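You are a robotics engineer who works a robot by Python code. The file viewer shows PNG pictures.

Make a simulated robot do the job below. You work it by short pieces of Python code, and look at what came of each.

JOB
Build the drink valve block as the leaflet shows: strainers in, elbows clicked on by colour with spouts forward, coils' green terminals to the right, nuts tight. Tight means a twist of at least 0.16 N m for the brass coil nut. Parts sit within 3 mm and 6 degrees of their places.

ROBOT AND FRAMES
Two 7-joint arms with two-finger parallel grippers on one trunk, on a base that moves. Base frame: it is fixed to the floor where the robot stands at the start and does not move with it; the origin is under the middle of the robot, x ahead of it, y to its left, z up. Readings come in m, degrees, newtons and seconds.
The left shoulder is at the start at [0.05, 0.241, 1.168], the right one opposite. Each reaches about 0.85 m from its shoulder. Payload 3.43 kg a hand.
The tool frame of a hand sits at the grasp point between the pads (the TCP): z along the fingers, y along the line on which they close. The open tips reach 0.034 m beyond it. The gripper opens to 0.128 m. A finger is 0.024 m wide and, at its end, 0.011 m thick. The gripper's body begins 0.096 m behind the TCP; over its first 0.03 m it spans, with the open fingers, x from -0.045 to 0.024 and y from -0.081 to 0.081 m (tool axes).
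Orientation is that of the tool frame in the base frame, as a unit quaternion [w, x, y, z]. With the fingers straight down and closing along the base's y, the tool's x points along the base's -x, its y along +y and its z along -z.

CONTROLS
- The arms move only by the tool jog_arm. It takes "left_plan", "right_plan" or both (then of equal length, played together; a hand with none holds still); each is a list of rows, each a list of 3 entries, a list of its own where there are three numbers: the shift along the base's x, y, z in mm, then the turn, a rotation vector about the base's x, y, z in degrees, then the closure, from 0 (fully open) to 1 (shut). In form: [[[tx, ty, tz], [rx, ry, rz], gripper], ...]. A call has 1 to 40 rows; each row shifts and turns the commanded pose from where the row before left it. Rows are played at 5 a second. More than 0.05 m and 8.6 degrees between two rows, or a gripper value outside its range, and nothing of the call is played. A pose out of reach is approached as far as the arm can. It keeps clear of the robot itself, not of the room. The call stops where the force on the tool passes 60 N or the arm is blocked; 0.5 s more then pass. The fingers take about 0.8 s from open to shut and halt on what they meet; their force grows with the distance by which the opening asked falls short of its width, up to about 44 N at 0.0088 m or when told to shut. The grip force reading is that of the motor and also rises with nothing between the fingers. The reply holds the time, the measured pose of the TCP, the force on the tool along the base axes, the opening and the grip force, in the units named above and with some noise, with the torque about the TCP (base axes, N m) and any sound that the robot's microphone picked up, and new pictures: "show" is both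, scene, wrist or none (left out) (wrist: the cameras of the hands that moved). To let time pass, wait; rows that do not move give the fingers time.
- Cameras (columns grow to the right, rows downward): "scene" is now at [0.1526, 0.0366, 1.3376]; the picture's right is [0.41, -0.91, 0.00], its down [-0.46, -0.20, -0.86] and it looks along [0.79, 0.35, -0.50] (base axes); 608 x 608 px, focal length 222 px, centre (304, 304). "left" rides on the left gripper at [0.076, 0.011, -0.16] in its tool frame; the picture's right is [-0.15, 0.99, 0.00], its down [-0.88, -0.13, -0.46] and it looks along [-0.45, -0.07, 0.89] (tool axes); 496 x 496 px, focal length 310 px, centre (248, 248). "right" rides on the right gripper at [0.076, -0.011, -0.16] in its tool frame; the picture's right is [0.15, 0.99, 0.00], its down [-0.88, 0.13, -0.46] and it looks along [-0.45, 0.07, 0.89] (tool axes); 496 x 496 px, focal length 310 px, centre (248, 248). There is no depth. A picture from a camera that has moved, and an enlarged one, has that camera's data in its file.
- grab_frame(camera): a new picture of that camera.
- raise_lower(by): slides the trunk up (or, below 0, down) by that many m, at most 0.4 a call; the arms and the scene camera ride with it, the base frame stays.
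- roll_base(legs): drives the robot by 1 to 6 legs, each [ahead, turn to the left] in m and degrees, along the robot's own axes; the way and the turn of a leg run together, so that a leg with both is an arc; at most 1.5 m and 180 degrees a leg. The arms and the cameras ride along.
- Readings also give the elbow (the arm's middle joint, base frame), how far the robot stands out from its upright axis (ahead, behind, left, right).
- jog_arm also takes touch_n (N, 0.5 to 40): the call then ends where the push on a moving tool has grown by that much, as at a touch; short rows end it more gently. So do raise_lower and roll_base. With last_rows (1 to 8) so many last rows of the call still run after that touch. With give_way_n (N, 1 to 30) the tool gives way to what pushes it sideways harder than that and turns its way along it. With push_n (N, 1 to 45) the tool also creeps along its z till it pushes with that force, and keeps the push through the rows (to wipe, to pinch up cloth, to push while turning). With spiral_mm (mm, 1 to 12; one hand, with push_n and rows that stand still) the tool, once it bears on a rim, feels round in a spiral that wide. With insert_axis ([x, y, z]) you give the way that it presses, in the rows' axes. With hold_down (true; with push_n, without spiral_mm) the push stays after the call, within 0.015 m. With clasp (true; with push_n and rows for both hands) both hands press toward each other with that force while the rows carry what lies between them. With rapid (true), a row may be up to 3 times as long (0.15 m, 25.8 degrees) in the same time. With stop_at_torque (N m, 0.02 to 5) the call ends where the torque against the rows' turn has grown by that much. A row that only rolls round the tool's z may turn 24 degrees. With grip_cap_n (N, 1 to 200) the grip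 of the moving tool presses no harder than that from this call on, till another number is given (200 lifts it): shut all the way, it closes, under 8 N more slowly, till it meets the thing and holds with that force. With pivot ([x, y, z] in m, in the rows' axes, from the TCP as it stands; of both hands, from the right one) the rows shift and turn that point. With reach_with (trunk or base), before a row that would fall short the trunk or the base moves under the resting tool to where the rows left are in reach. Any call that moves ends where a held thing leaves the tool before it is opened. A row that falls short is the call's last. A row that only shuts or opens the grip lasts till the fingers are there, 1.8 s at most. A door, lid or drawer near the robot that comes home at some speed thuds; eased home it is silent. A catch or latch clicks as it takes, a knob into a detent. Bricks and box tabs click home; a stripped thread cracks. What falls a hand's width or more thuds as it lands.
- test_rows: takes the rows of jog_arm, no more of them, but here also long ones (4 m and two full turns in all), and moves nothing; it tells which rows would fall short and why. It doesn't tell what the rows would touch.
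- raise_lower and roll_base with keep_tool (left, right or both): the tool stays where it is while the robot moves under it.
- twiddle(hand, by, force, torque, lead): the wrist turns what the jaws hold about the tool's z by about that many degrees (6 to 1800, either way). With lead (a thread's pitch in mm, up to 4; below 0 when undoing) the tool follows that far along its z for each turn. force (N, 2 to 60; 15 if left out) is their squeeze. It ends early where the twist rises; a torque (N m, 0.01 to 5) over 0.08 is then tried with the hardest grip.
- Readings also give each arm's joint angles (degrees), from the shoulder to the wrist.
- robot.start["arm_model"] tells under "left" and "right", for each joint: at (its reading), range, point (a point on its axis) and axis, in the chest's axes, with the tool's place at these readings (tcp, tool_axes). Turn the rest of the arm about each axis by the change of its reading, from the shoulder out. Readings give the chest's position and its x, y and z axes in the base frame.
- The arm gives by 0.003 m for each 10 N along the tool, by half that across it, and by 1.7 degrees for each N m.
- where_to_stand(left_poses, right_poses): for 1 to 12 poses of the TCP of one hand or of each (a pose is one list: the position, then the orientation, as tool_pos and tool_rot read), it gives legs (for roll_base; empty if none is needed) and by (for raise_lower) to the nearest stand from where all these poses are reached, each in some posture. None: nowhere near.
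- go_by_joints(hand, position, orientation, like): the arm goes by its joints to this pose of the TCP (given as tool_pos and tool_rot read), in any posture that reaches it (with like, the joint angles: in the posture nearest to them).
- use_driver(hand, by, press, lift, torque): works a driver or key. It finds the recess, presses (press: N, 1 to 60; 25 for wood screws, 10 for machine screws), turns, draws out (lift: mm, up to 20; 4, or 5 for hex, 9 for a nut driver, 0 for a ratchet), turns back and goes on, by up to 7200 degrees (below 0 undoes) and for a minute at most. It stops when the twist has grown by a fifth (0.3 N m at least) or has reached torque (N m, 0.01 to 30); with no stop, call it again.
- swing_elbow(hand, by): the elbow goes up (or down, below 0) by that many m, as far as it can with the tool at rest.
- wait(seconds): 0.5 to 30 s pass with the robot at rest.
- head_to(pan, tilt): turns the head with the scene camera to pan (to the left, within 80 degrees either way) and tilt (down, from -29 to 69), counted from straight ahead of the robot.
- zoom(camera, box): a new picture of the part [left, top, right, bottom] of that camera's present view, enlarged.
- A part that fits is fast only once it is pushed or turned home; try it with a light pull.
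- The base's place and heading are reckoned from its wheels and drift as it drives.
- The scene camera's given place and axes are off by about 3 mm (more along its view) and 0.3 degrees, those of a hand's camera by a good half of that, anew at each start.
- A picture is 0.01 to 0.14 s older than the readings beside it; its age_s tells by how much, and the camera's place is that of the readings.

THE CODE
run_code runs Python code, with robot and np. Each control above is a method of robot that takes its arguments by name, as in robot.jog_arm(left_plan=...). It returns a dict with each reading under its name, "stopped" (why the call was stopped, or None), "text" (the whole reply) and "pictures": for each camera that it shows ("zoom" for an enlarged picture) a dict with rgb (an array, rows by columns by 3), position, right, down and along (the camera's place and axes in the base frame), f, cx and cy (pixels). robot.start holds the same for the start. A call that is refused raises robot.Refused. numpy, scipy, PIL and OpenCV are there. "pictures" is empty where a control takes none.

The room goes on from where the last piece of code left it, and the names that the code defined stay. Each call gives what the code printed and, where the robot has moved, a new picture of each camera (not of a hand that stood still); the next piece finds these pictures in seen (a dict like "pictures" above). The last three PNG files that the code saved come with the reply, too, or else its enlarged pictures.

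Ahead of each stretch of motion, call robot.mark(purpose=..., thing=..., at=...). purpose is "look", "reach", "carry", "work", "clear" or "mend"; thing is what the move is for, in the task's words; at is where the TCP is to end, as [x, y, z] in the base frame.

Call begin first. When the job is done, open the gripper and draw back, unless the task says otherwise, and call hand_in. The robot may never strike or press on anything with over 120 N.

Request:
begin()

```text
The code runs in /workdir/runs/start0.
clock: 0.0
left_tool_pos: [0.3849, 0.3554, 1.2084]
left_tool_rot: [0.0, -0.001, 1.0, 0.0]
left_wrist_force: [-1.0, 0.4, 0.7]
left_torque: [0.01, -0.01, -0.01]
left_opening: 0.128
left_grip_force: 0.1
left_joint angles: [-12.1, 132.3, 33.0, 93.1, 132.9, -100.5, 24.4]
left_elbow: [0.1124, 0.4644, 1.3758]
right_tool_pos: [0.3719, -0.0134, 1.2009]
right_tool_rot: [0.0, 0.0, 1.0, 0.001]
right_wrist_force: [-0.3, -0.2, -0.5]
right_torque: [0.01, 0.03, -0.02]
right_opening: 0.1282
right_grip_force: 0.1
right_joint angles: [118.1, 11.4, -74.2, 84.6, -62.5, 111.8, -97.4]
right_elbow: [0.3162, -0.2856, 1.3192]
trunk travel left (down, up): [-0.339, 0.062]
robot x, y, heading: [-0.0001, 0.0032, -0.0]
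stands out: [0.429, 0.28, 0.536, 0.348]
chest position: [-0.0001, 0.0009, 1.1678]
chest axes: [[1.0, 0.0, 0.0], [0.0, 1.0, 0.0], [0.0, 0.0, 1.0]]
head pan, tilt: [23.9, 30.2]
at 0 s; pictures: scene, right, left
```

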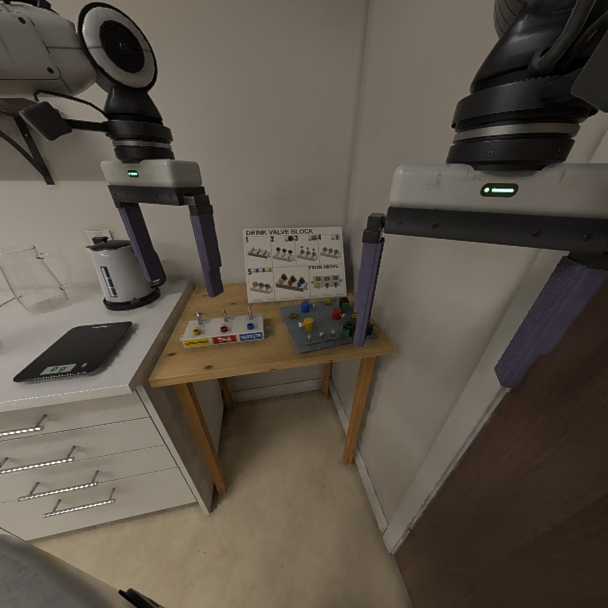

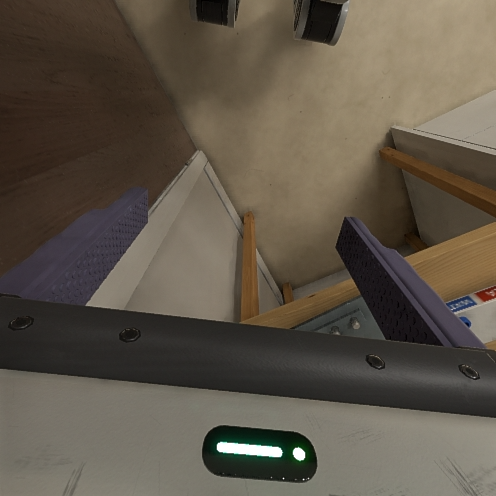

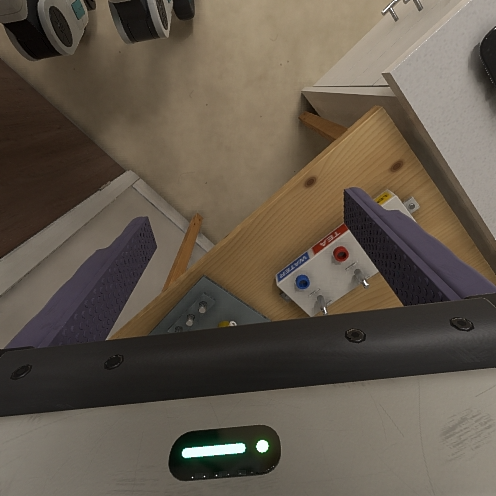

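```python
print(robot.start.keys())
print(robot.start['text'])
from PIL import Image
def zs(cam,box,name):
    r=robot.zoom(camera=cam,box=box)
    p=r['pictures']['zoom']
    Image.fromarray(p['rgb']).save(name)
    return p
z1=zs('scene',[240,215,350,325],'z1.png')
z2=zs('scene',[172,280,272,380],'z2.png')
z3=zs('scene',[272,275,372,375],'z3.png')
print({k:v for k,v in z1.items() if k!='rgb'}, z1['rgb'].shape)
print(robot.start['arm_model'])
```

```text
dict_keys(['stopped', 'text', 'clock', 'left_tool_pos', 'left_tool_rot', 'left_wrist_force', 'left_torque', 'left_opening', 'left_grip_force', 'left_joint angles', 'left_elbow', 'right_tool_pos', 'right_tool_rot', 'right_wrist_force', 'right_torque', 'right_opening', 'right_grip_force', 'right_joint angles', 'right_elbow', 'trunk travel left (down, up)', 'robot x, y, heading', 'stands out', 'chest position', 'chest axes', 'head pan, tilt', 'pictures', 'arm_model'])
clock: 0.0
left_tool_pos: [0.3849, 0.3554, 1.2084]
left_tool_rot: [0.0, -0.001, 1.0, 0.0]
left_wrist_force: [-1.0, 0.4, 0.7]
left_torque: [0.01, -0.01, -0.01]
left_opening: 0.128
left_grip_force: 0.1
left_joint angles: [-12.1, 132.3, 33.0, 93.1, 132.9, -100.5, 24.4]
left_elbow: [0.1124, 0.4644, 1.3758]
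right_tool_pos: [0.3719, -0.0134, 1.2009]
right_tool_rot: [0.0, 0.0, 1.0, 0.001]
right_wrist_force: [-0.3, -0.2, -0.5]
right_torque: [0.01, 0.03, -0.02]
right_opening: 0.1282
right_grip_force: 0.1
right_joint angles: [118.1, 11.4, -74.2, 84.6, -62.5, 111.8, -97.4]
right_elbow: [0.3162, -0.2856, 1.3192]
trunk travel left (down, up): [-0.339, 0.062]
robot x, y, heading: [-0.0001, 0.0032, -0.0]
stands out: [0.429, 0.28, 0.536, 0.348]
chest position: [-0.0001, 0.0009, 1.1678]
chest axes: [[1.0, 0.0, 0.0], [0.0, 1.0, 0.0], [0.0, 0.0, 1.0]]
head pan, tilt: [23.9, 30.2]
{'position': array([0.1526, 0.0366, 1.3376]), 'right': array([ 0.4052, -0.9142,  0.    ]), 'down': array([-0.4605, -0.2041, -0.8639]), 'along': array([ 0.7898,  0.35  , -0.5036]), 'f': 1227.7, 'cx': 353.7, 'cy': 491.9, 'age_s': 0.036} (608, 608, 3)
{'left': {'at': [-12.07, 132.31, 32.98, 93.1, 132.88, -100.5, 24.39], 'range': [[-66.0, 170.0], [-23.0, 147.0], [-147.0, 147.0], [2.0, 144.0], [-164.0, 164.0], [-115.0, 115.0], [-172.0, 172.0]], 'point': [[0.05, 0.1768, 0.0], [0.05, 0.2412, 0.0], [0.0631, 0.3099, 0.0612], [0.1117, 0.4631, 0.2084], [0.2015, 0.4385, 0.2393], [0.3842, 0.3557, 0.2765], [0.3842, 0.3557, 0.2215]], 'axis': [[0.0, -1.0, 0.0], [0.9779, 0.0, -0.2091], [-0.1408, -0.7395, -0.6582], [0.4026, 0.5647, -0.7205], [-0.8956, 0.4058, -0.1823], [-0.4127, -0.9108, 0.0001], [-0.0001, 0.0001, 1.0]], 'slides': [False, False, False, False, False, False, False], 'tcp': [0.3842, 0.3557, 0.0405], 'tool_axes': [[-1.0, -0.0002, -0.0001], [-0.0002, 1.0, -0.0001], [0.0001, -0.0001, -1.0]]}, 'right': {'at': [118.14, 11.37, -74.21, 84.57, -62.48, 111.81, -97.44], 'range': [[-66.0, 170.0], [-23.0, 147.0], [-147.0, 147.0], [2.0, 144.0], [-164.0, 164.0], [-115.0, 115.0], [-172.0, 172.0]], 'point': [[0.05, -0.1767, 0.0], [0.05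, -0.2411, 0.0], [0.1304, -0.2595, 0.043], [0.3188, -0.2834, 0.1499], [0.3475, -0.2007, 0.1942], [0.3721, -0.0129, 0.27], [0.3721, -0.0129, 0.215]], 'axis': [[0.0, -1.0, 0.0], [0.4716, 0.0, -0.8818], [0.8645, -0.1971, 0.4623], [-0.5011, -0.2668, 0.8232], [0.1206, 0.9205, 0.3717], [-0.9915, 0.1299, -0.0002], [0.0002, 0.0002, -1.0]], 'slides': [False, False, False, False, False, False, False], 'tcp': [0.3721, -0.0129, 0.034], 'tool_axes': [[-1.0, 0.0005, -0.0002], [0.0005, 1.0, 0.0002], [0.0002, 0.0002, -1.0]]}}
at 0 s; pictures: z1.png, z2.png, z3.png
```

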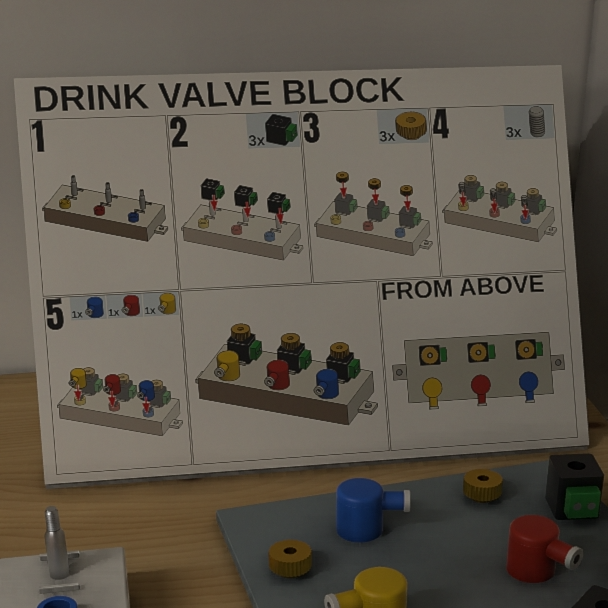

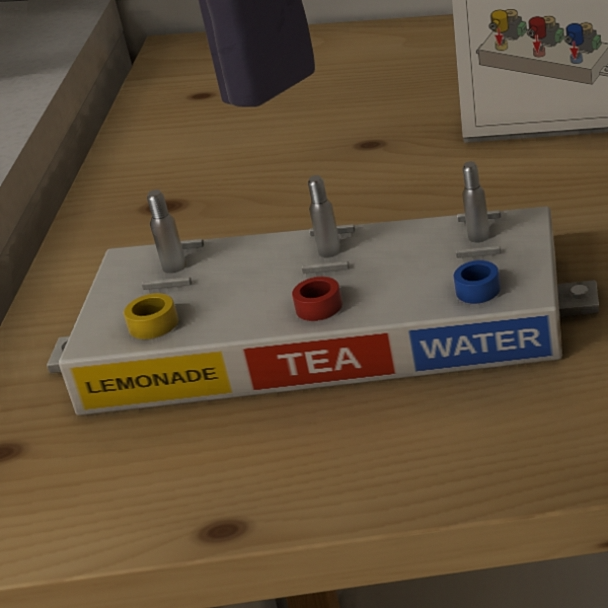

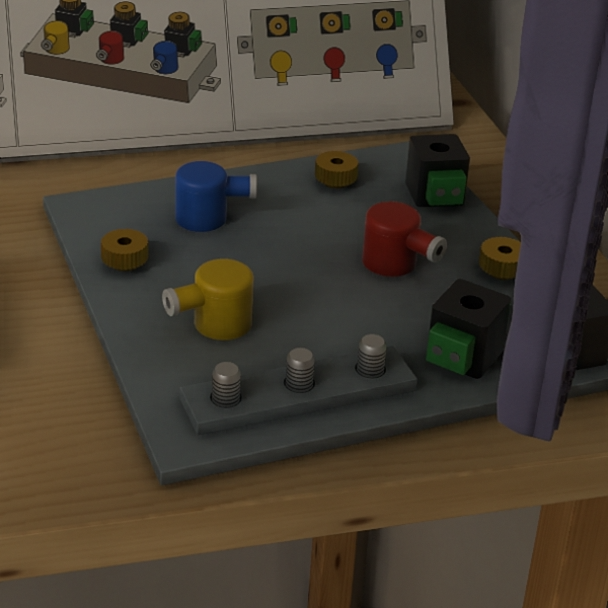

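```python
za=zs('scene',[243,230,293,280],'z1.png')
zb=zs('scene',[293,230,348,285],'z2.png')
zc=zs('scene',[268,256,348,306],'z3.png')
```

```text
at 0 s; pictures: z1.png, z2.png, z3.png
```

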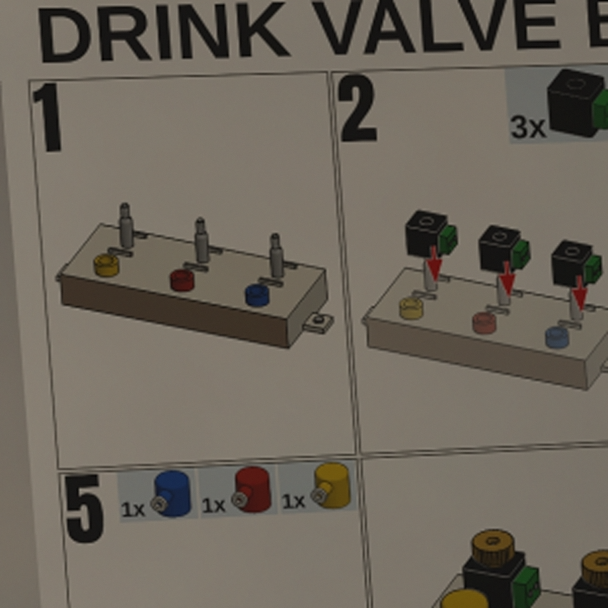

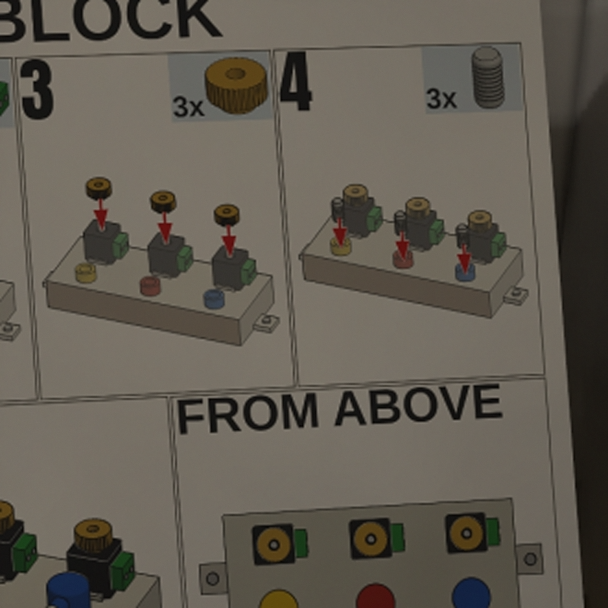

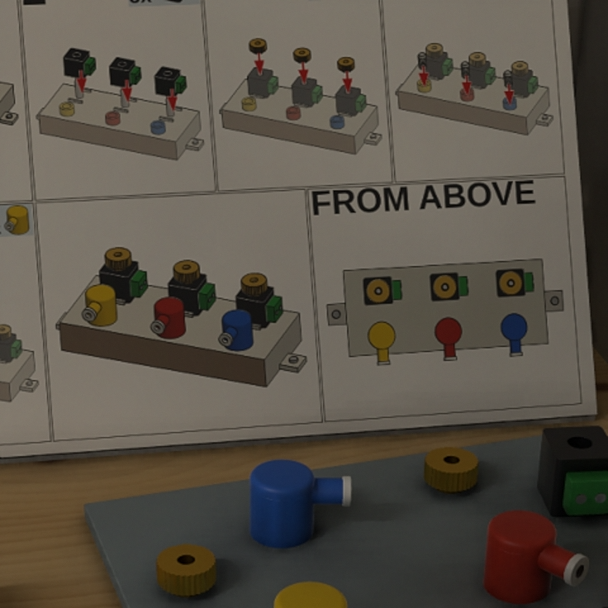

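```python
zl1=zs('left',[270,180,420,330],'z1.png')
zl2=zs('left',[145,240,275,370],'z2.png')
zr1=zs('right',[280,270,400,390],'z3.png')
for p in (zl1,zl2,zr1): print({k:v for k,v in p.items() if k!='rgb'})
```

```text
{'position': array([0.3097, 0.3675, 1.3675]), 'right': array([ 1.462e-01,  9.893e-01, -7.000e-04]), 'down': array([ 0.8804, -0.1298,  0.456 ]), 'along': array([ 0.451 , -0.0673, -0.89  ]), 'f': 1026.5, 'cx': -72.7, 'cy': 224.9, 'age_s': 0.017}
{'position': array([0.3097, 0.3675, 1.3675]), 'right': array([ 1.462e-01,  9.893e-01, -7.000e-04]), 'down': array([ 0.8804, -0.1298,  0.456 ]), 'along': array([ 0.451 , -0.0673, -0.89  ]), 'f': 1184.4, 'cx': 393.0, 'cy': 30.5, 'age_s': 0.017}
{'position': array([ 0.2962, -0.0248,  1.3602]), 'right': array([-0.1455,  0.9894,  0.0015]), 'down': array([0.88  , 0.1287, 0.4572]), 'along': array([ 0.4521,  0.0679, -0.8893]), 'f': 1283.1, 'cx': -132.3, 'cy': -90.9, 'age_s': 0.015}
at 0 s; pictures: z1.png, z2.png, z3.png
```

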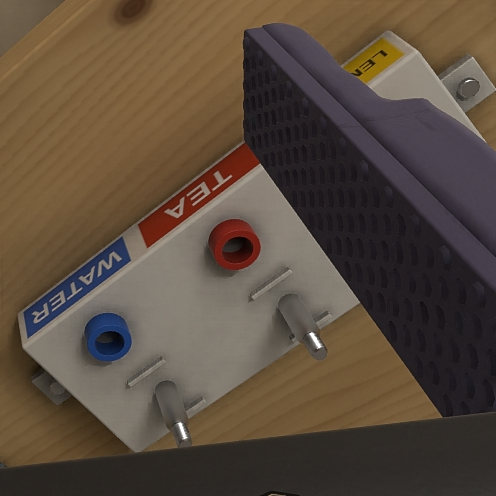

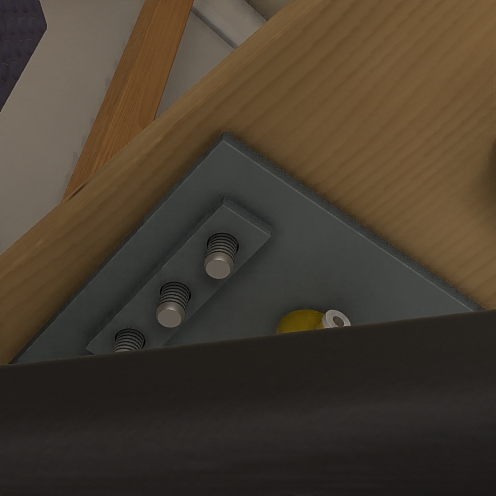

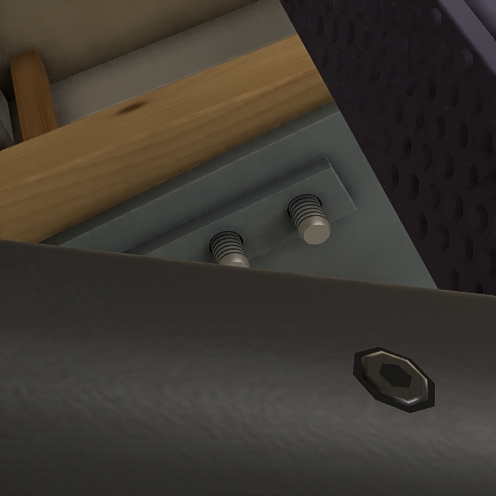

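```python
import cv2
from scipy.spatial.transform import Rotation as Rot
np.set_printoptions(precision=4,suppress=True,linewidth=160)
def ray(p,u,v):
    d=p['along']+p['right']*(u-p['cx'])/p['f']+p['down']*(v-p['cy'])/p['f']
    return np.array(p['position'],float),d/np.linalg.norm(d)
def tri(*obs):
    A=np.zeros((3,3));b=np.zeros(3);R=[]
    for p,u,v in obs:
        o,d=ray(p,u,v);M=np.eye(3)-np.outer(d,d);A+=M;b+=M@o;R.append((o,M))
    x=np.linalg.solve(A,b)
    return x,[round(float(np.linalg.norm(M@(x-o)))*1000,1) for o,M in R]
def onz(p,u,v,z):
    o,d=ray(p,u,v);return o+d*(z-o[2])/d[2]
def proj(p,X):
    d=np.array(X)-p['position'];return np.array([p['cx']+p['f']*(d@p['right'])/(d@p['along']),p['cy']+p['f']*(d@p['down'])/(d@p['along'])])
print('blue port',tri((z2,477,271),(zl1,109,342)))
print('red port',tri((z2,317,289),(zl1,237,248)))
print('blue stem top',tri((z2,471,165),(zl1,184,440)))
print('red stem top',tri((z2,316,180),(zl1,319,352)))
print('block front right top',tri((z2,558,308),(zl1,24,342)))
print('block back right top',tri((z2,549,208),(zl1,134,452)))
print('strainer1',tri((z3,226,369),(zl2,218,267),(zr1,315,233)))
print('strainer2',tri((z3,300,355),(zl2,170,316)))
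print('mat corner',tri((z3,164,475),(zl2,225,135)))
S=robot.start['pictures']['scene'];L=robot.start['pictures']['left']
print('table FL',tri((S,150,381),(L,384,108)))
```

```text
blue port (array([0.6036, 0.4164, 0.9359]), [3.0, 3.0])
red port (array([0.5589, 0.4806, 0.9355]), [3.4, 3.4])
blue stem top (array([0.6434, 0.4446, 0.9698]), [2.2, 2.2])
red stem top (array([0.599 , 0.5084, 0.9704]), [3.5, 3.5])
block front right top (array([0.6094, 0.3741, 0.9202]), [1.8, 1.8])
block back right top (array([0.6841, 0.4265, 0.9247]), [3.6, 3.6])
strainer1 (array([0.6515, 0.2341, 0.9153]), [6.1, 2.0, 4.3])
strainer2 (array([0.6702, 0.2061, 0.9207]), [3.0, 3.0])
mat corner (array([0.5923, 0.2458, 0.8906]), [2.3, 2.3])
table FL (array([0.3582, 0.5605, 0.8748]), [4.9, 4.9])
at 0 s; pictures: none, as the robot has not moved
```

```python
th=np.radians(35)
U=np.array([np.cos(th),np.sin(th),0]);W=np.array([-np.sin(th),np.cos(th),0])
def uw(x): return np.array([x@U,x@W,x[2]])
for n,(u,v,z) in dict(tFL=(150,381,.885),tFR=(395,347,.885),tBL=(195,287,.885),legFL=(221,493,0),legFR=(347,464,0),legBL=(229,409,0),legBR=(326,394,0),wall1=(391,553,0),wall2=(335,400,0),door=(412,607,0),cab1=(208,514,0),cab2=(45,541,0),counter=(128,386,.92),counter2=(0,403,.92),backwall=(270,399,0)).items():
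    x=onz(S,u,v,z);print(n,x,uw(x))
print(uw(tri((S,128,386),(L,391,72))[0]), uw(tri((S,208,514),(L,302,91))[0]), uw(tri((S,391,553),(L,133,170))[0]))
for n,(u,v,z) in dict(blue=(201,175,.925),yellow=(224,275,.925),red=(392,216,.925),nut1=(124,241,.903),nut2=(337,161,.903),nut3=(504,249,.903),coil1=(438,147,.925),coil2=(472,302,.925),matBL=(46,199,.89),leafR=(452,125,.885)).items():
    x=onz(z3,u,v,z);print(n,x,uw(x))
for n,(u,v,z) in dict(leafL=(47,485,.885),leafR=(600,447,.885)).items():
    x=onz(z1,u,v,z);print(n,x,uw(x))
R0=robot.start['pictures']['right']
print('wheels',onz(R0,215,25,0.07),onz(R0,320,43,0.07),onz(L,45,58,0.07),onz(L,140,43,0.07))
z4=zs('scene',[330,285,410,365],'z1.png')
```

```text
tFL [0.3494 0.5512 0.885 ] [0.6024 0.2511 0.885 ]
tFR [ 0.7373 -0.0066  0.885 ] [ 0.6002 -0.4283  0.885 ]
tBL [0.8004 0.879  0.885 ] [1.1599 0.261  0.885 ]
legFL [0.4188 0.5959 0.    ] [0.6848 0.2479 0.    ]
legFR [0.79   0.0675 0.    ] [ 0.6858 -0.3978  0.    ]
legBL [0.791  0.8612 0.    ] [1.1419 0.2518 0.    ]
legBR [1.1606 0.3135 0.    ] [ 1.1306 -0.4089  0.    ]
wall1 [ 0.5453 -0.1787  0.    ] [ 0.3442 -0.4592  0.    ]
wall2 [1.1399 0.2412 0.    ] [ 1.0721 -0.4562  0.    ]
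door [ 0.4377 -0.26    0.    ] [ 0.2095 -0.464   0.    ]
cab1 [0.3342 0.5959 0.    ] [0.6156 0.2965 0.    ]
cab2 [-0.0108  1.161   0.    ] [0.6571 0.9573 0.    ]
counter [0.3042 0.5438 0.92  ] [0.5611 0.271  0.92  ]
counter2 [0.1667 0.7463 0.92  ] [0.5646 0.5158 0.92  ]
backwall [0.9658 0.6534 0.    ] [ 1.1659 -0.0187  0.    ]
[0.574  0.2746 0.9091] [0.6042 0.2753 0.0477] [ 0.3459 -0.4623 -0.0059]
blue [0.8027 0.3204 0.925 ] [ 0.8413 -0.1979  0.925 ]
yellow [0.7095 0.2661 0.925 ] [ 0.7338 -0.189   0.925 ]
red [0.8043 0.2007 0.925 ] [ 0.7739 -0.2969  0.925 ]
nut1 [0.7479 0.346  0.903 ] [ 0.8111 -0.1456  0.903 ]
nut2 [0.8899 0.2618 0.903 ] [ 0.8791 -0.2959  0.903 ]
nut3 [0.8303 0.139  0.903 ] [ 0.7599 -0.3624  0.903 ]
coil1 [0.8953 0.198  0.925 ] [ 0.847  -0.3514  0.925 ]
coil2 [0.7391 0.1378 0.925 ] [ 0.6845 -0.3111  0.925 ]
matBL [0.7897 0.4229 0.89  ] [ 0.8894 -0.1065  0.89  ]
leafR [1.003 0.213 0.885] [ 0.9438 -0.4008  0.885 ]
leafL [0.7798 0.5625 0.885 ] [0.9614 0.0135 0.885 ]
leafR [1.004  0.2035 0.885 ] [ 0.9392 -0.4092  0.885 ]
wheels [ 0.1218 -0.1622  0.07  ] [0.1198 0.2053 0.07  ] [ 0.106  -0.3373  0.07  ] [0.1122 0.0126 0.07  ]
at 0 s; pictures: z1.png
```

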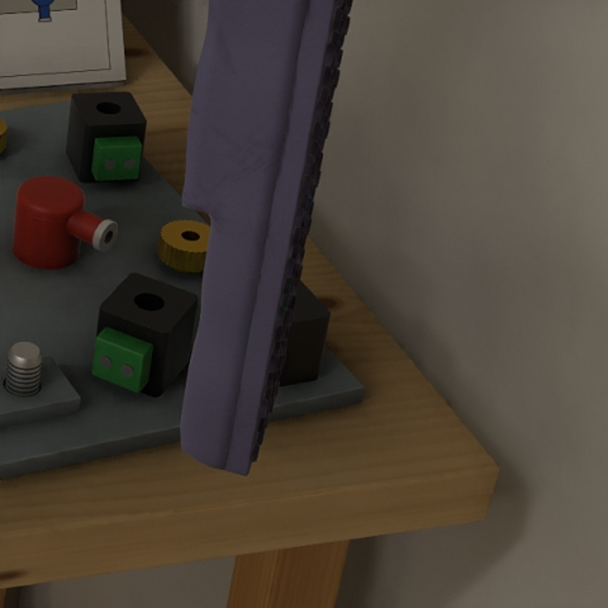

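```python
AM=robot.start['arm_model']['right']
def fk(q,M=AM):
    Rr=np.eye(3);t=np.zeros(3);pts=[]
    for i in range(7):
        a=np.array(M['axis'][i]);p=np.array(M['point'][i])
        pts.append(Rr@p+t)
        Ri=Rot.from_rotvec(a/np.linalg.norm(a)*np.radians(q[i]-M['at'][i])).as_matrix()
        t=t+Rr@(p-Ri@p);Rr=Rr@Ri
    return Rr@np.array(M['tcp'])+t,Rr@np.array(M['tool_axes']).T,pts
P=np.array(AM['point']);print('upper',np.linalg.norm(P[3]-P[1]),'fore',np.linalg.norm(P[5]-P[3]))
def xy(u,w,z): return U*u+W*w+np.array([0,0,z])
def Rdown(g):  # g: bearing of tool x in table frame (deg)
    a=np.radians(g)+th
    x=np.array([np.cos(a),np.sin(a),0]);z=np.array([0,0,-1.]);return np.column_stack([x,np.cross(z,x),z])
def quat(Rm):
    q=Rot.from_matrix(Rm).as_quat();return [q[3],q[0],q[1],q[2]]
def qR(q): return Rot.from_quat([q[1],q[2],q[3],q[0]]).as_matrix()
poses=[list(map(float,list(xy(u,w,z))+quat(Rdown(g)))) for u,w,z,g in [(.847,-.351,.93,-10),(.879,-.296,.925,45),(.67,-.375,.93,60),(.6845,-.311,.93,-50),(.78,.15,.97,90),(.78,.15,1.05,90),(.733,.15,.97,0),(.733,-.005,.97,0),(.668,-.18,.93,0),(.879,-.296,1.03,45)]]
r=robot.where_to_stand(right_poses=poses);print(r['text'])
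# leaflet top corners: lean
for (u,v) in [(15,79),(561,65)]:
    o,d=ray(z1,u,v)
    for wv in ([0.0135] if u<100 else [-0.409]):
        t=(wv-o@W)/(d@W);print(uw(o+t*d))
```

```text
upper 0.31066499641897216 fore 0.3007243754669714
legs: [[0.0, 45.0], [0.3182, 0.0], [0.0, 15.0]]
by: -0.1
[1.2018 0.0135 1.1268]
[ 1.0946 -0.409   1.1423]
at 0 s; pictures: scene
```

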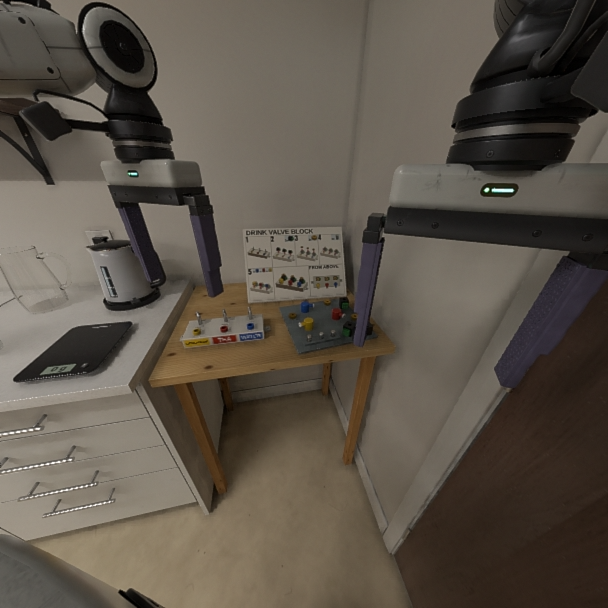

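```python
from scipy.optimize import least_squares
RNG=np.array(AM['range'])
def Rz(d): return Rot.from_euler('z',d,degrees=True).as_matrix()
def iks(pos,Rm,chest,head,n=25,seed=0):
    C=Rz(head);pc=C.T@(pos-chest);Rc=C.T@Rm;out=[];rs=np.random.RandomState(seed)
    def f(q):
        p,R_,_=fk(q);return np.r_[(p-pc)*10,Rot.from_matrix(R_@Rc.T).as_rotvec()]
    for k in range(n):
        q0=np.clip(np.array(AM['at'])+rs.randn(7)*np.array([35,35,35,20,30,20,90]),RNG[:,0]+1,RNG[:,1]-1)
        s=least_squares(f,q0,bounds=(RNG[:,0],RNG[:,1]),max_nfev=40)
        if s.cost<1e-6:
            e=C@fk(s.x)[2][3]+chest;out.append((s.x,uw(e)))
    return sorted(out,key=lambda a:a[1][2])
import time
t0=time.time()
chest=np.array([.28*np.cos(np.radians(60)),.28*np.sin(np.radians(60)),1.168])
for u,w,z,g in [(.847,-.351,.93,-10),(.67,-.375,.93,60),(.668,-.18,.94,0),(.668,-.18,1.02,0),(.78,.15,1.05,90),(.733,-.005,.97,0)]:
    o=iks(xy(u,w,z),Rdown(g),chest,60,n=14)
    print((u,w,z,g),len(o))
    for q,e in (o[:1]+o[len(o)//2:len(o)//2+1]+o[-1:]): print('   ',q.round(),e)
print(time.time()-t0)
```

```text
(0.847, -0.351, 0.93, -10) 0
(0.67, -0.375, 0.93, 60) 1
    [ 35. 130. -72. 106. -62.  57. -62.] [ 0.4155 -0.3475  1.3237]
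    [ 35. 130. -72. 106. -62.  57. -62.] [ 0.4155 -0.3475  1.3237]
    [ 35. 130. -72. 106. -62.  57. -62.] [ 0.4155 -0.3475  1.3237]
(0.668, -0.18, 0.94, 0) 3
    [ 127.  113. -116.  132.  -95.  105.   47.] [ 0.4545 -0.3769  1.0976]
    [ 93. 110. -90. 132. -89.  92.  47.] [ 0.4491 -0.3859  1.1636]
    [ 58. 113. -64. 132. -84.  79.  46.] [ 0.4495 -0.3796  1.2298]
(0.668, -0.18, 1.02, 0) 1
    [105. 106. -83. 129. -79. 109.  49.] [ 0.4698 -0.3816  1.1535]
    [105. 106. -83. 129. -79. 109.  49.] [ 0.4698 -0.3816  1.1535]
    [105. 106. -83. 129. -79. 109.  49.] [ 0.4698 -0.3816  1.1535]
(0.78, 0.15, 1.05, 90) 1
    [ 88.  35. -65.  90. -92. 114. -11.] [ 0.7093 -0.1169  1.1669]
    [ 88.  35. -65.  90. -92. 114. -11.] [ 0.7093 -0.1169  1.1669]
    [ 88.  35. -65.  90. -92. 114. -11.] [ 0.7093 -0.1169  1.1669]
(0.733, -0.005, 0.97, 0) 1
    [ 82.  70. -73. 119. -88.  99.  74.] [ 0.6337 -0.2845  1.1562]
    [ 82.  70. -73. 119. -88.  99.  74.] [ 0.6337 -0.2845  1.1562]
    [ 82.  70. -73. 119. -88.  99.  74.] [ 0.6337 -0.2845  1.1562]
9.439189434051514
at 0 s; pictures: none, as the robot has not moved
```

```python
tgt=xy(0.29,0.19,0);print(tgt)
b=np.degrees(np.arctan2(tgt[1]-0.003,tgt[0]));d=np.hypot(tgt[0],tgt[1]-0.003)
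end=tgt+Rz(45)@np.array([0.372,-0.016,1.2])
robot.mark(purpose='reach',thing='drink valve block and its parts',at=[float(v) for v in end])
r=robot.roll_base(legs=[[0,float(b)],[float(d),0],[0,float(45-b)]])
print(r['text'])
r=robot.head_to(pan=-42,tilt=46)
print(r['text'])
```

```text
[0.1286 0.322  0.    ]
clock: 6.5
left_tool_pos: [0.1629, 0.8381, 1.2099]
left_tool_rot: [0.0, -0.375, 0.927, 0.0]
left_wrist_force: [0.3, 0.7, 0.9]
left_torque: [-0.02, 0.0, 0.01]
left_opening: 0.128
left_grip_force: 0.1
left_joint angles: [-12.0, 132.3, 33.0, 93.2, 132.9, -100.5, 24.5]
left_elbow: [-0.107, 0.7244, 1.3748]
right_tool_pos: [0.4107, 0.5656, 1.2013]
right_tool_rot: [0.0, -0.375, 0.927, 0.0]
right_wrist_force: [1.1, 0.8, 0.6]
right_torque: [-0.01, -0.01, 0.0]
right_opening: 0.1282
right_grip_force: 0.1
right_joint angles: [118.1, 11.3, -74.2, 84.6, -62.5, 111.8, -97.4]
right_elbow: [0.5607, 0.3347, 1.3192]
trunk travel left (down, up): [-0.339, 0.062]
robot x, y, heading: [0.1327, 0.3183, 44.2]
stands out: [0.429, 0.28, 0.537, 0.347]
chest position: [0.1341, 0.3155, 1.1678]
chest axes: [[0.7197, 0.6943, 0.0002], [-0.6943, 0.7197, -0.0005], [-0.0005, 0.0002, 1.0]]
head pan, tilt: [23.9, 30.2]
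clock: 8.2
left_tool_pos: [0.1639, 0.8359, 1.2074]
left_tool_rot: [0.0, -0.375, 0.927, 0.0]
left_wrist_force: [-0.3, 0.2, 0.5]
left_torque: [0.01, -0.02, -0.05]
left_opening: 0.128
left_grip_force: 0.1
left_joint angles: [-12.0, 132.3, 33.0, 93.1, 132.9, -100.5, 24.5]
left_elbow: [-0.107, 0.7244, 1.3748]
right_tool_pos: [0.4116, 0.5643, 1.2009]
right_tool_rot: [0.0, -0.374, 0.928, 0.0]
right_wrist_force: [1.3, -0.8, 0.0]
right_torque: [0.0, 0.05, -0.05]
right_opening: 0.1282
right_grip_force: 0.1
right_joint angles: [118.1, 11.3, -74.2, 84.5, -62.5, 111.8, -97.4]
right_elbow: [0.5607, 0.3347, 1.3192]
trunk travel left (down, up): [-0.339, 0.062]
robot x, y, heading: [0.1328, 0.3182, 44.1]
stands out: [0.429, 0.28, 0.536, 0.347]
chest position: [0.1346, 0.3152, 1.1678]
chest axes: [[0.72, 0.6939, 0.0], [-0.6939, 0.72, 0.0], [0.0, 0.0, 1.0]]
head pan, tilt: [-42.0, 45.9]
at 8 s; pictures: scene, right, left
```

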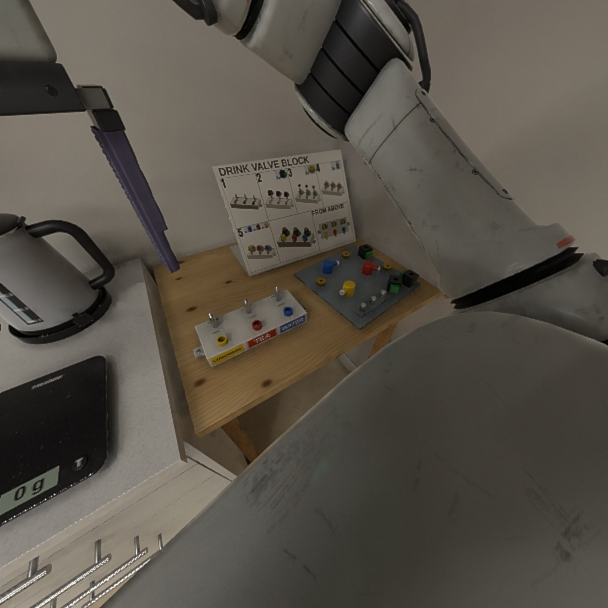

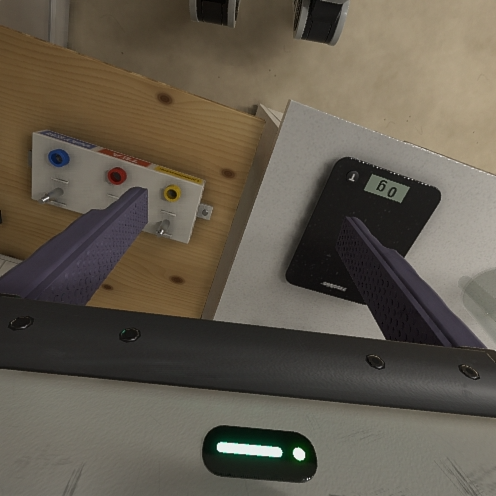

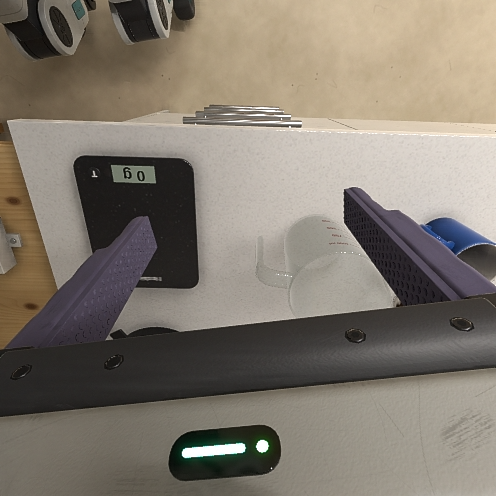

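```python
import pickle
def show(p,name,gain=1.0,scale=1):
    a=np.clip(255*(p['rgb']/255.)**(1/gain),0,255).astype(np.uint8)
    if scale!=1:a=cv2.resize(a,None,fx=scale,fy=scale,interpolation=cv2.INTER_CUBIC)
    Image.fromarray(a).save(name)
def zm(cam,box,n=4):
    ps=[robot.zoom(camera=cam,box=[float(b) for b in box])['pictures']['zoom'] for i in range(n)]
    p=dict(ps[0]);p['rgb']=np.mean([q['rgb'].astype(float) for q in ps],0)
    for k in ('position','right','down','along'): p[k]=np.mean([q[k] for q in ps],0)
    p['sd']=np.std([q['position'] for q in ps],0);p['cam']=cam
    return p
A1=zm('scene',[345,230,425,310]);show(A1,'z1.png',1.6,1.5)
A2=zm('scene',[305,240,395,330]);show(A2,'z2.png',1.6,1.5)
A3=zm('scene',[200,268,304,372]);show(A3,'z3.png',1.4,1.5)
print({k:v for k,v in A1.items() if k!='rgb'})
r=robot.grab_frame(camera='right');print(r['text'],r.keys())
A4=zm('right',[28,128,128,228]);A5=zm('right',[95,145,195,245])
print({k:v for k,v in A4.items() if k!='rgb'})
```

```text
{'position': array([0.2656, 0.3668, 1.314 ]), 'right': array([ 0.034 , -0.9994,  0.    ]), 'down': array([-0.7183, -0.0244, -0.6953]), 'along': array([ 0.6949,  0.0236, -0.7187]), 'f': 1688.1, 'cx': -311.6, 'cy': 562.4, 'age_s': 0.033, 'sd': array([0., 0., 0.]), 'cam': 'scene'}
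taken dict_keys(['stopped', 'text', 'taken', 'pictures'])
{'position': array([0.3644, 0.5035, 1.3608]), 'right': array([-0.7917,  0.611 , -0.0004]), 'down': array([0.5439, 0.705 , 0.4553]), 'along': array([ 0.2784,  0.3602, -0.8903]), 'f': 1539.7, 'cx': 1091.2, 'cy': 595.2, 'age_s': 0.046, 'sd': array([0., 0., 0.]), 'cam': 'right'}
at 8 s; pictures: z1.png, z2.png, z3.png
```

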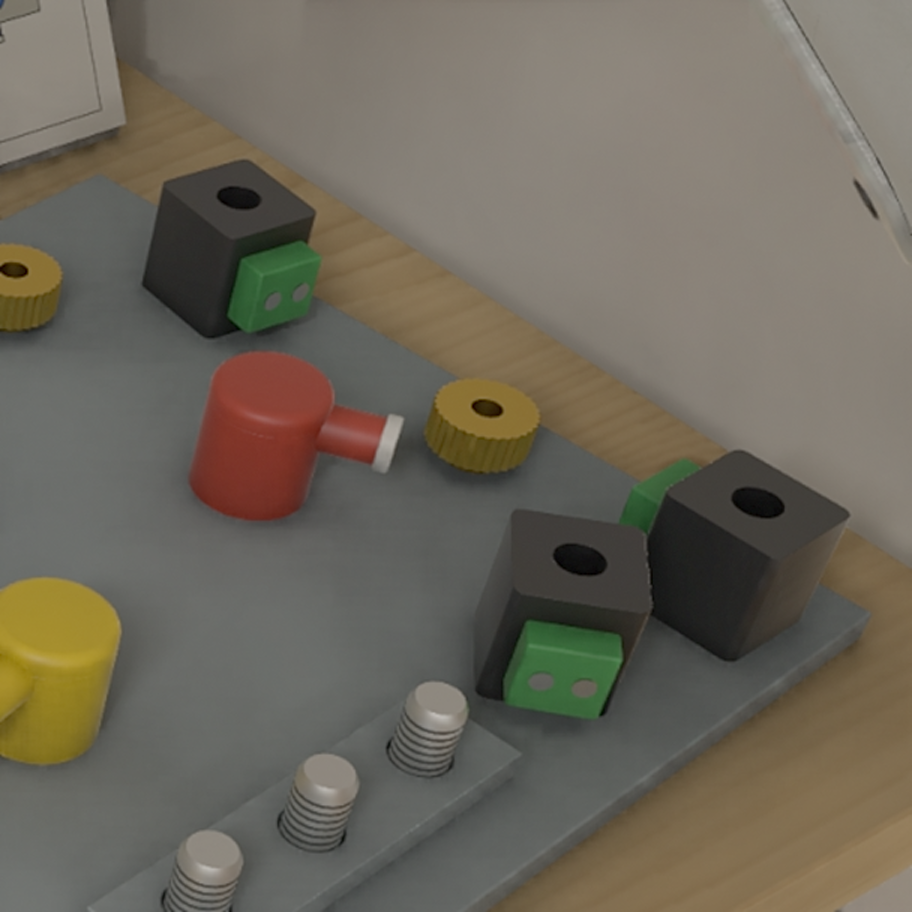

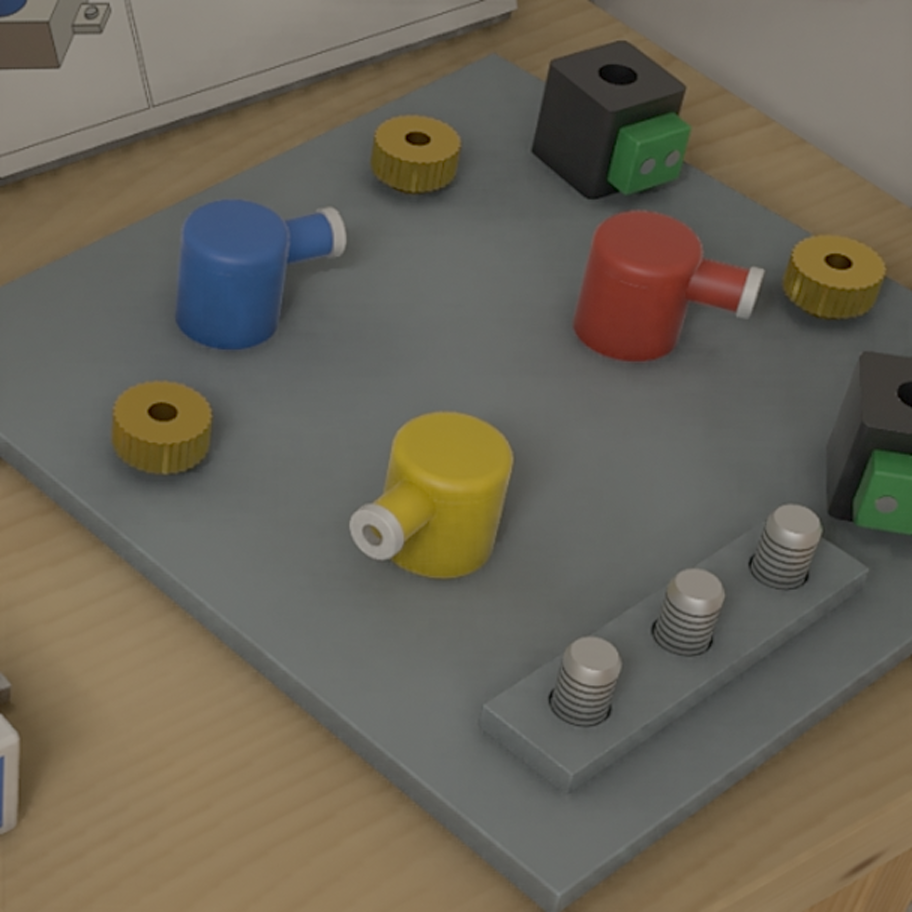

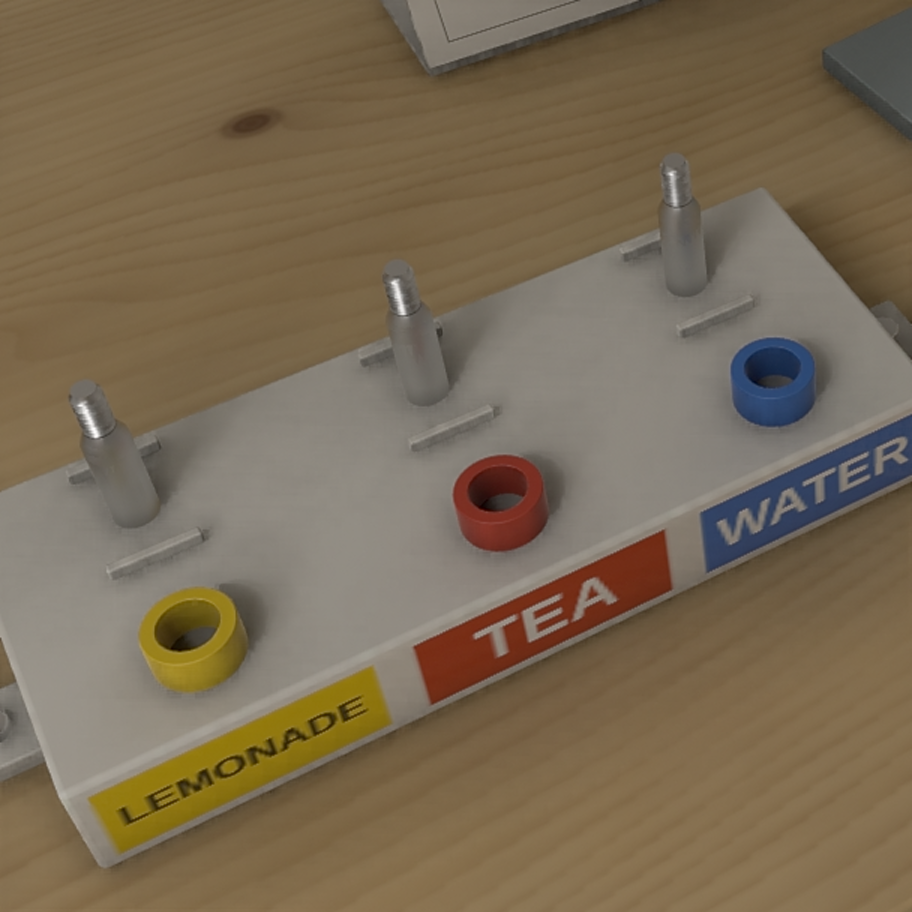

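```python
show(A4,'z1.png',1.2,2);show(A5,'z2.png',1.2,2)
```

```text
at 8 s; pictures: z1.png, z2.png
```

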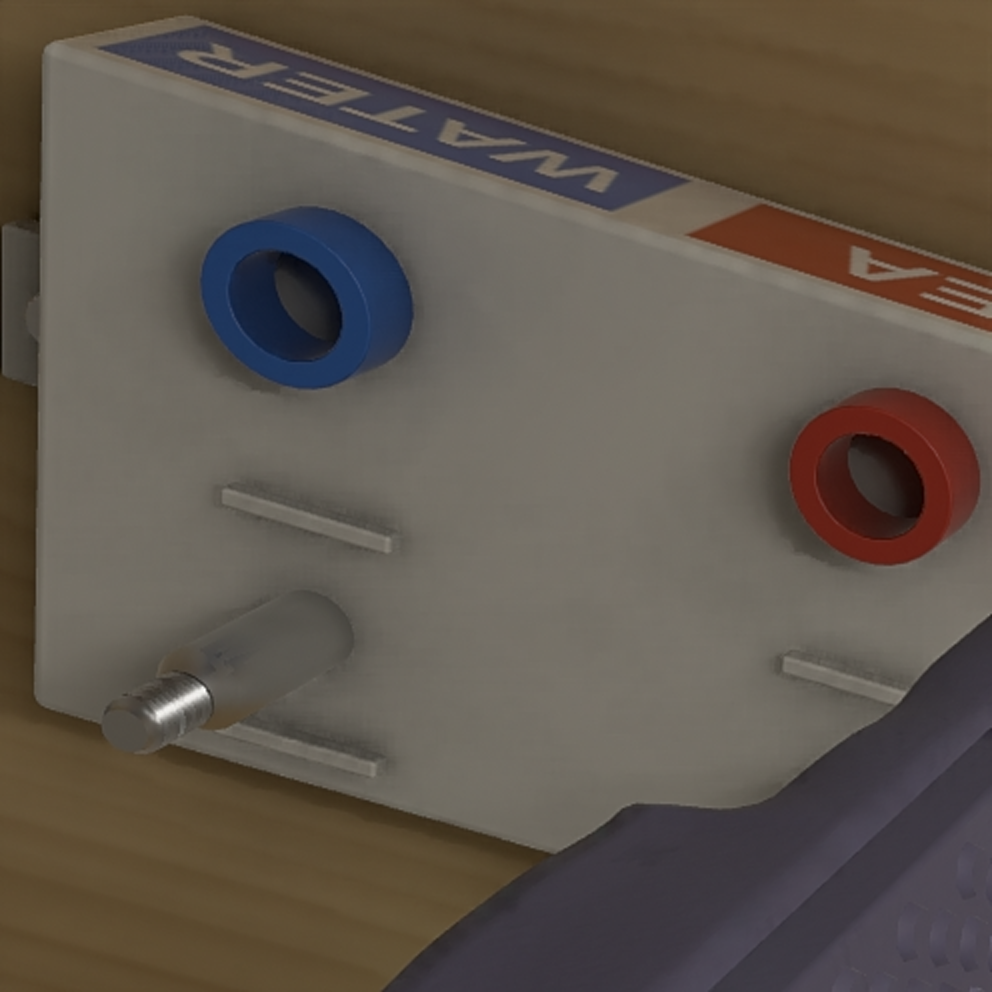

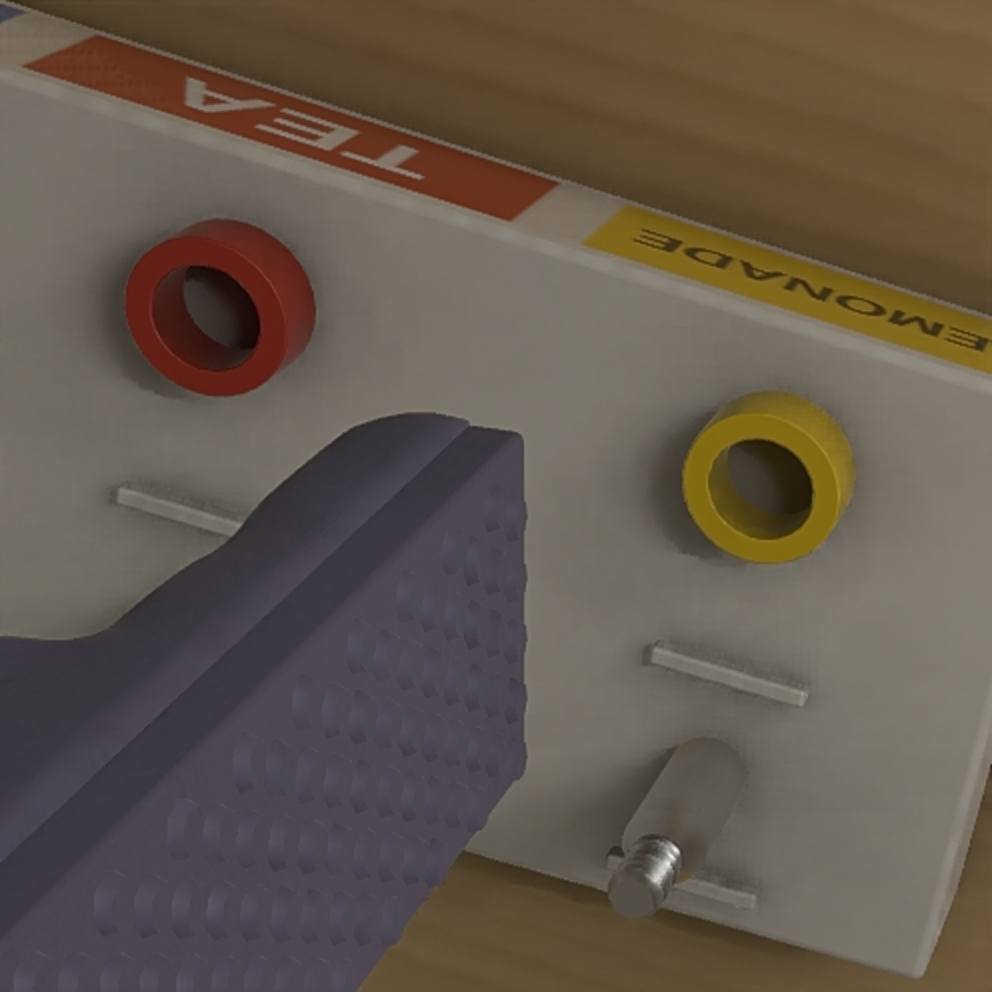

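```python
def sc(p,s):
    q=dict(p);q['f']=p['f']*s;q['cx']=p['cx']*s;q['cy']=p['cy']*s;return q
a1,a2,a3,a4,a5=sc(A1,1.5),sc(A2,1.5),sc(A3,1.5),sc(A4,2),sc(A5,2)
def T(n,*o):
    x,e=tri(*o);print(n,uw(x),e);return x
T('portB',(a3,773,368),(a4,285,306));T('portR',(a3,499,489),(a4,870,486),(a5,205,317));T('portY',(a3,188,624),(a5,760,488))
T('stemB',(a3,674,162),(a4,122,727));T('stemY',(a3,84,390),(a5,633,896))
T('ribB L',(a3,679,329),(a4,390,544));T('ribB R',(a3,752,298),(a4,223,494));T('ribY L',(a3,109,569),(a5,803,698))
# parts: start scene view (odometry differs) with the present one
T('coil1',(z3,438,147),(a1,239,198));T('coil2',(z3,472,302),(a1,580,559));T('nut2',(z3,337,161),(a2,418,138));T('nut1',(z3,124,241),(a2,163,412));T('str1',(z3,226,369),(a2,593,655),(zl2,218,267))
T('portB old',(z2,477,271),(a3,773,368));T('stemB old',(z2,471,165),(a3,674,162))
for i in range(4):
    r=robot.wait(seconds=0.5);g=robot.grab_frame(camera='right')['pictures']['right'];s=robot.grab_frame(camera='scene')['pictures']['scene']
    print(r['right_tool_pos'],r['right_tool_rot'],g['position'],g['along'],s['position'],s['along'],r['right_wrist_force'],r['right_joint angles'],r['chest position'])
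```

```text
portB [ 0.7431 -0.015   0.9325] [3.2, 3.2]
portR [0.7441 0.063  0.9341] [4.2, 2.1, 2.1]
portY [0.7441 0.1427 0.9362] [3.1, 3.1]
stemB [ 0.7931 -0.0155  0.9684] [3.1, 3.1]
stemY [0.7948 0.1418 0.9703] [2.8, 2.8]
ribB L [ 0.776  -0.0036  0.9252] [3.1, 3.1]
ribB R [ 0.7757 -0.0267  0.9249] [3.1, 3.1]
ribY L [0.7773 0.1536 0.9281] [3.0, 3.0]
coil1 [ 0.8325 -0.3458  0.9361] [2.5, 2.5]
coil2 [ 0.6802 -0.3096  0.9307] [2.2, 2.2]
nut2 [ 0.8574 -0.2897  0.9191] [3.0, 3.0]
nut1 [ 0.7935 -0.1448  0.9186] [3.9, 3.9]
str1 [ 0.6626 -0.1769  0.9226] [4.1, 2.0, 2.1]
portB old [ 0.7316 -0.0054  0.9389] [4.2, 4.2]
stemB old [ 0.7795 -0.0058  0.974 ] [4.4, 4.4]
[0.4116, 0.5643, 1.2009] [0.0, -0.374, 0.928, 0.0] [0.3644 0.5035 1.3608] [ 0.2784  0.3602 -0.8903] [0.2656 0.3668 1.314 ] [ 0.6949  0.0236 -0.7187] [0.1, 0.4, 0.4] [118.1, 11.3, -74.2, 84.5, -62.5, 111.8, -97.4] [0.1346, 0.3152, 1.1678]
[0.4116, 0.5643, 1.2009] [0.0, -0.374, 0.928, 0.0] [0.3644 0.5035 1.3608] [ 0.2784  0.3602 -0.8903] [0.2655 0.3668 1.314 ] [ 0.6949  0.0236 -0.7187] [0.3, 0.3, 0.0] [118.1, 11.3, -74.2, 84.5, -62.5, 111.8, -97.4] [0.1346, 0.3152, 1.1678]
[0.4116, 0.5643, 1.2009] [0.0, -0.374, 0.928, 0.0] [0.3644 0.5035 1.3608] [ 0.2784  0.3602 -0.8903] [0.2655 0.3668 1.314 ] [ 0.6949  0.0236 -0.7187] [-0.5, 0.6, -0.4] [118.1, 11.3, -74.2, 84.5, -62.5, 111.8, -97.4] [0.1346, 0.3152, 1.1678]
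[0.4116, 0.5643, 1.2009] [0.0, -0.374, 0.928, 0.0] [0.3644 0.5035 1.3608] [ 0.2784  0.3602 -0.8903] [0.2656 0.3668 1.314 ] [ 0.6949  0.0236 -0.7187] [-0.5, -1.2, -0.3] [118.1, 11.3, -74.2, 84.5, -62.5, 111.8, -97.4] [0.1346, 0.3152, 1.1678]
at 10 s; pictures: scene
```

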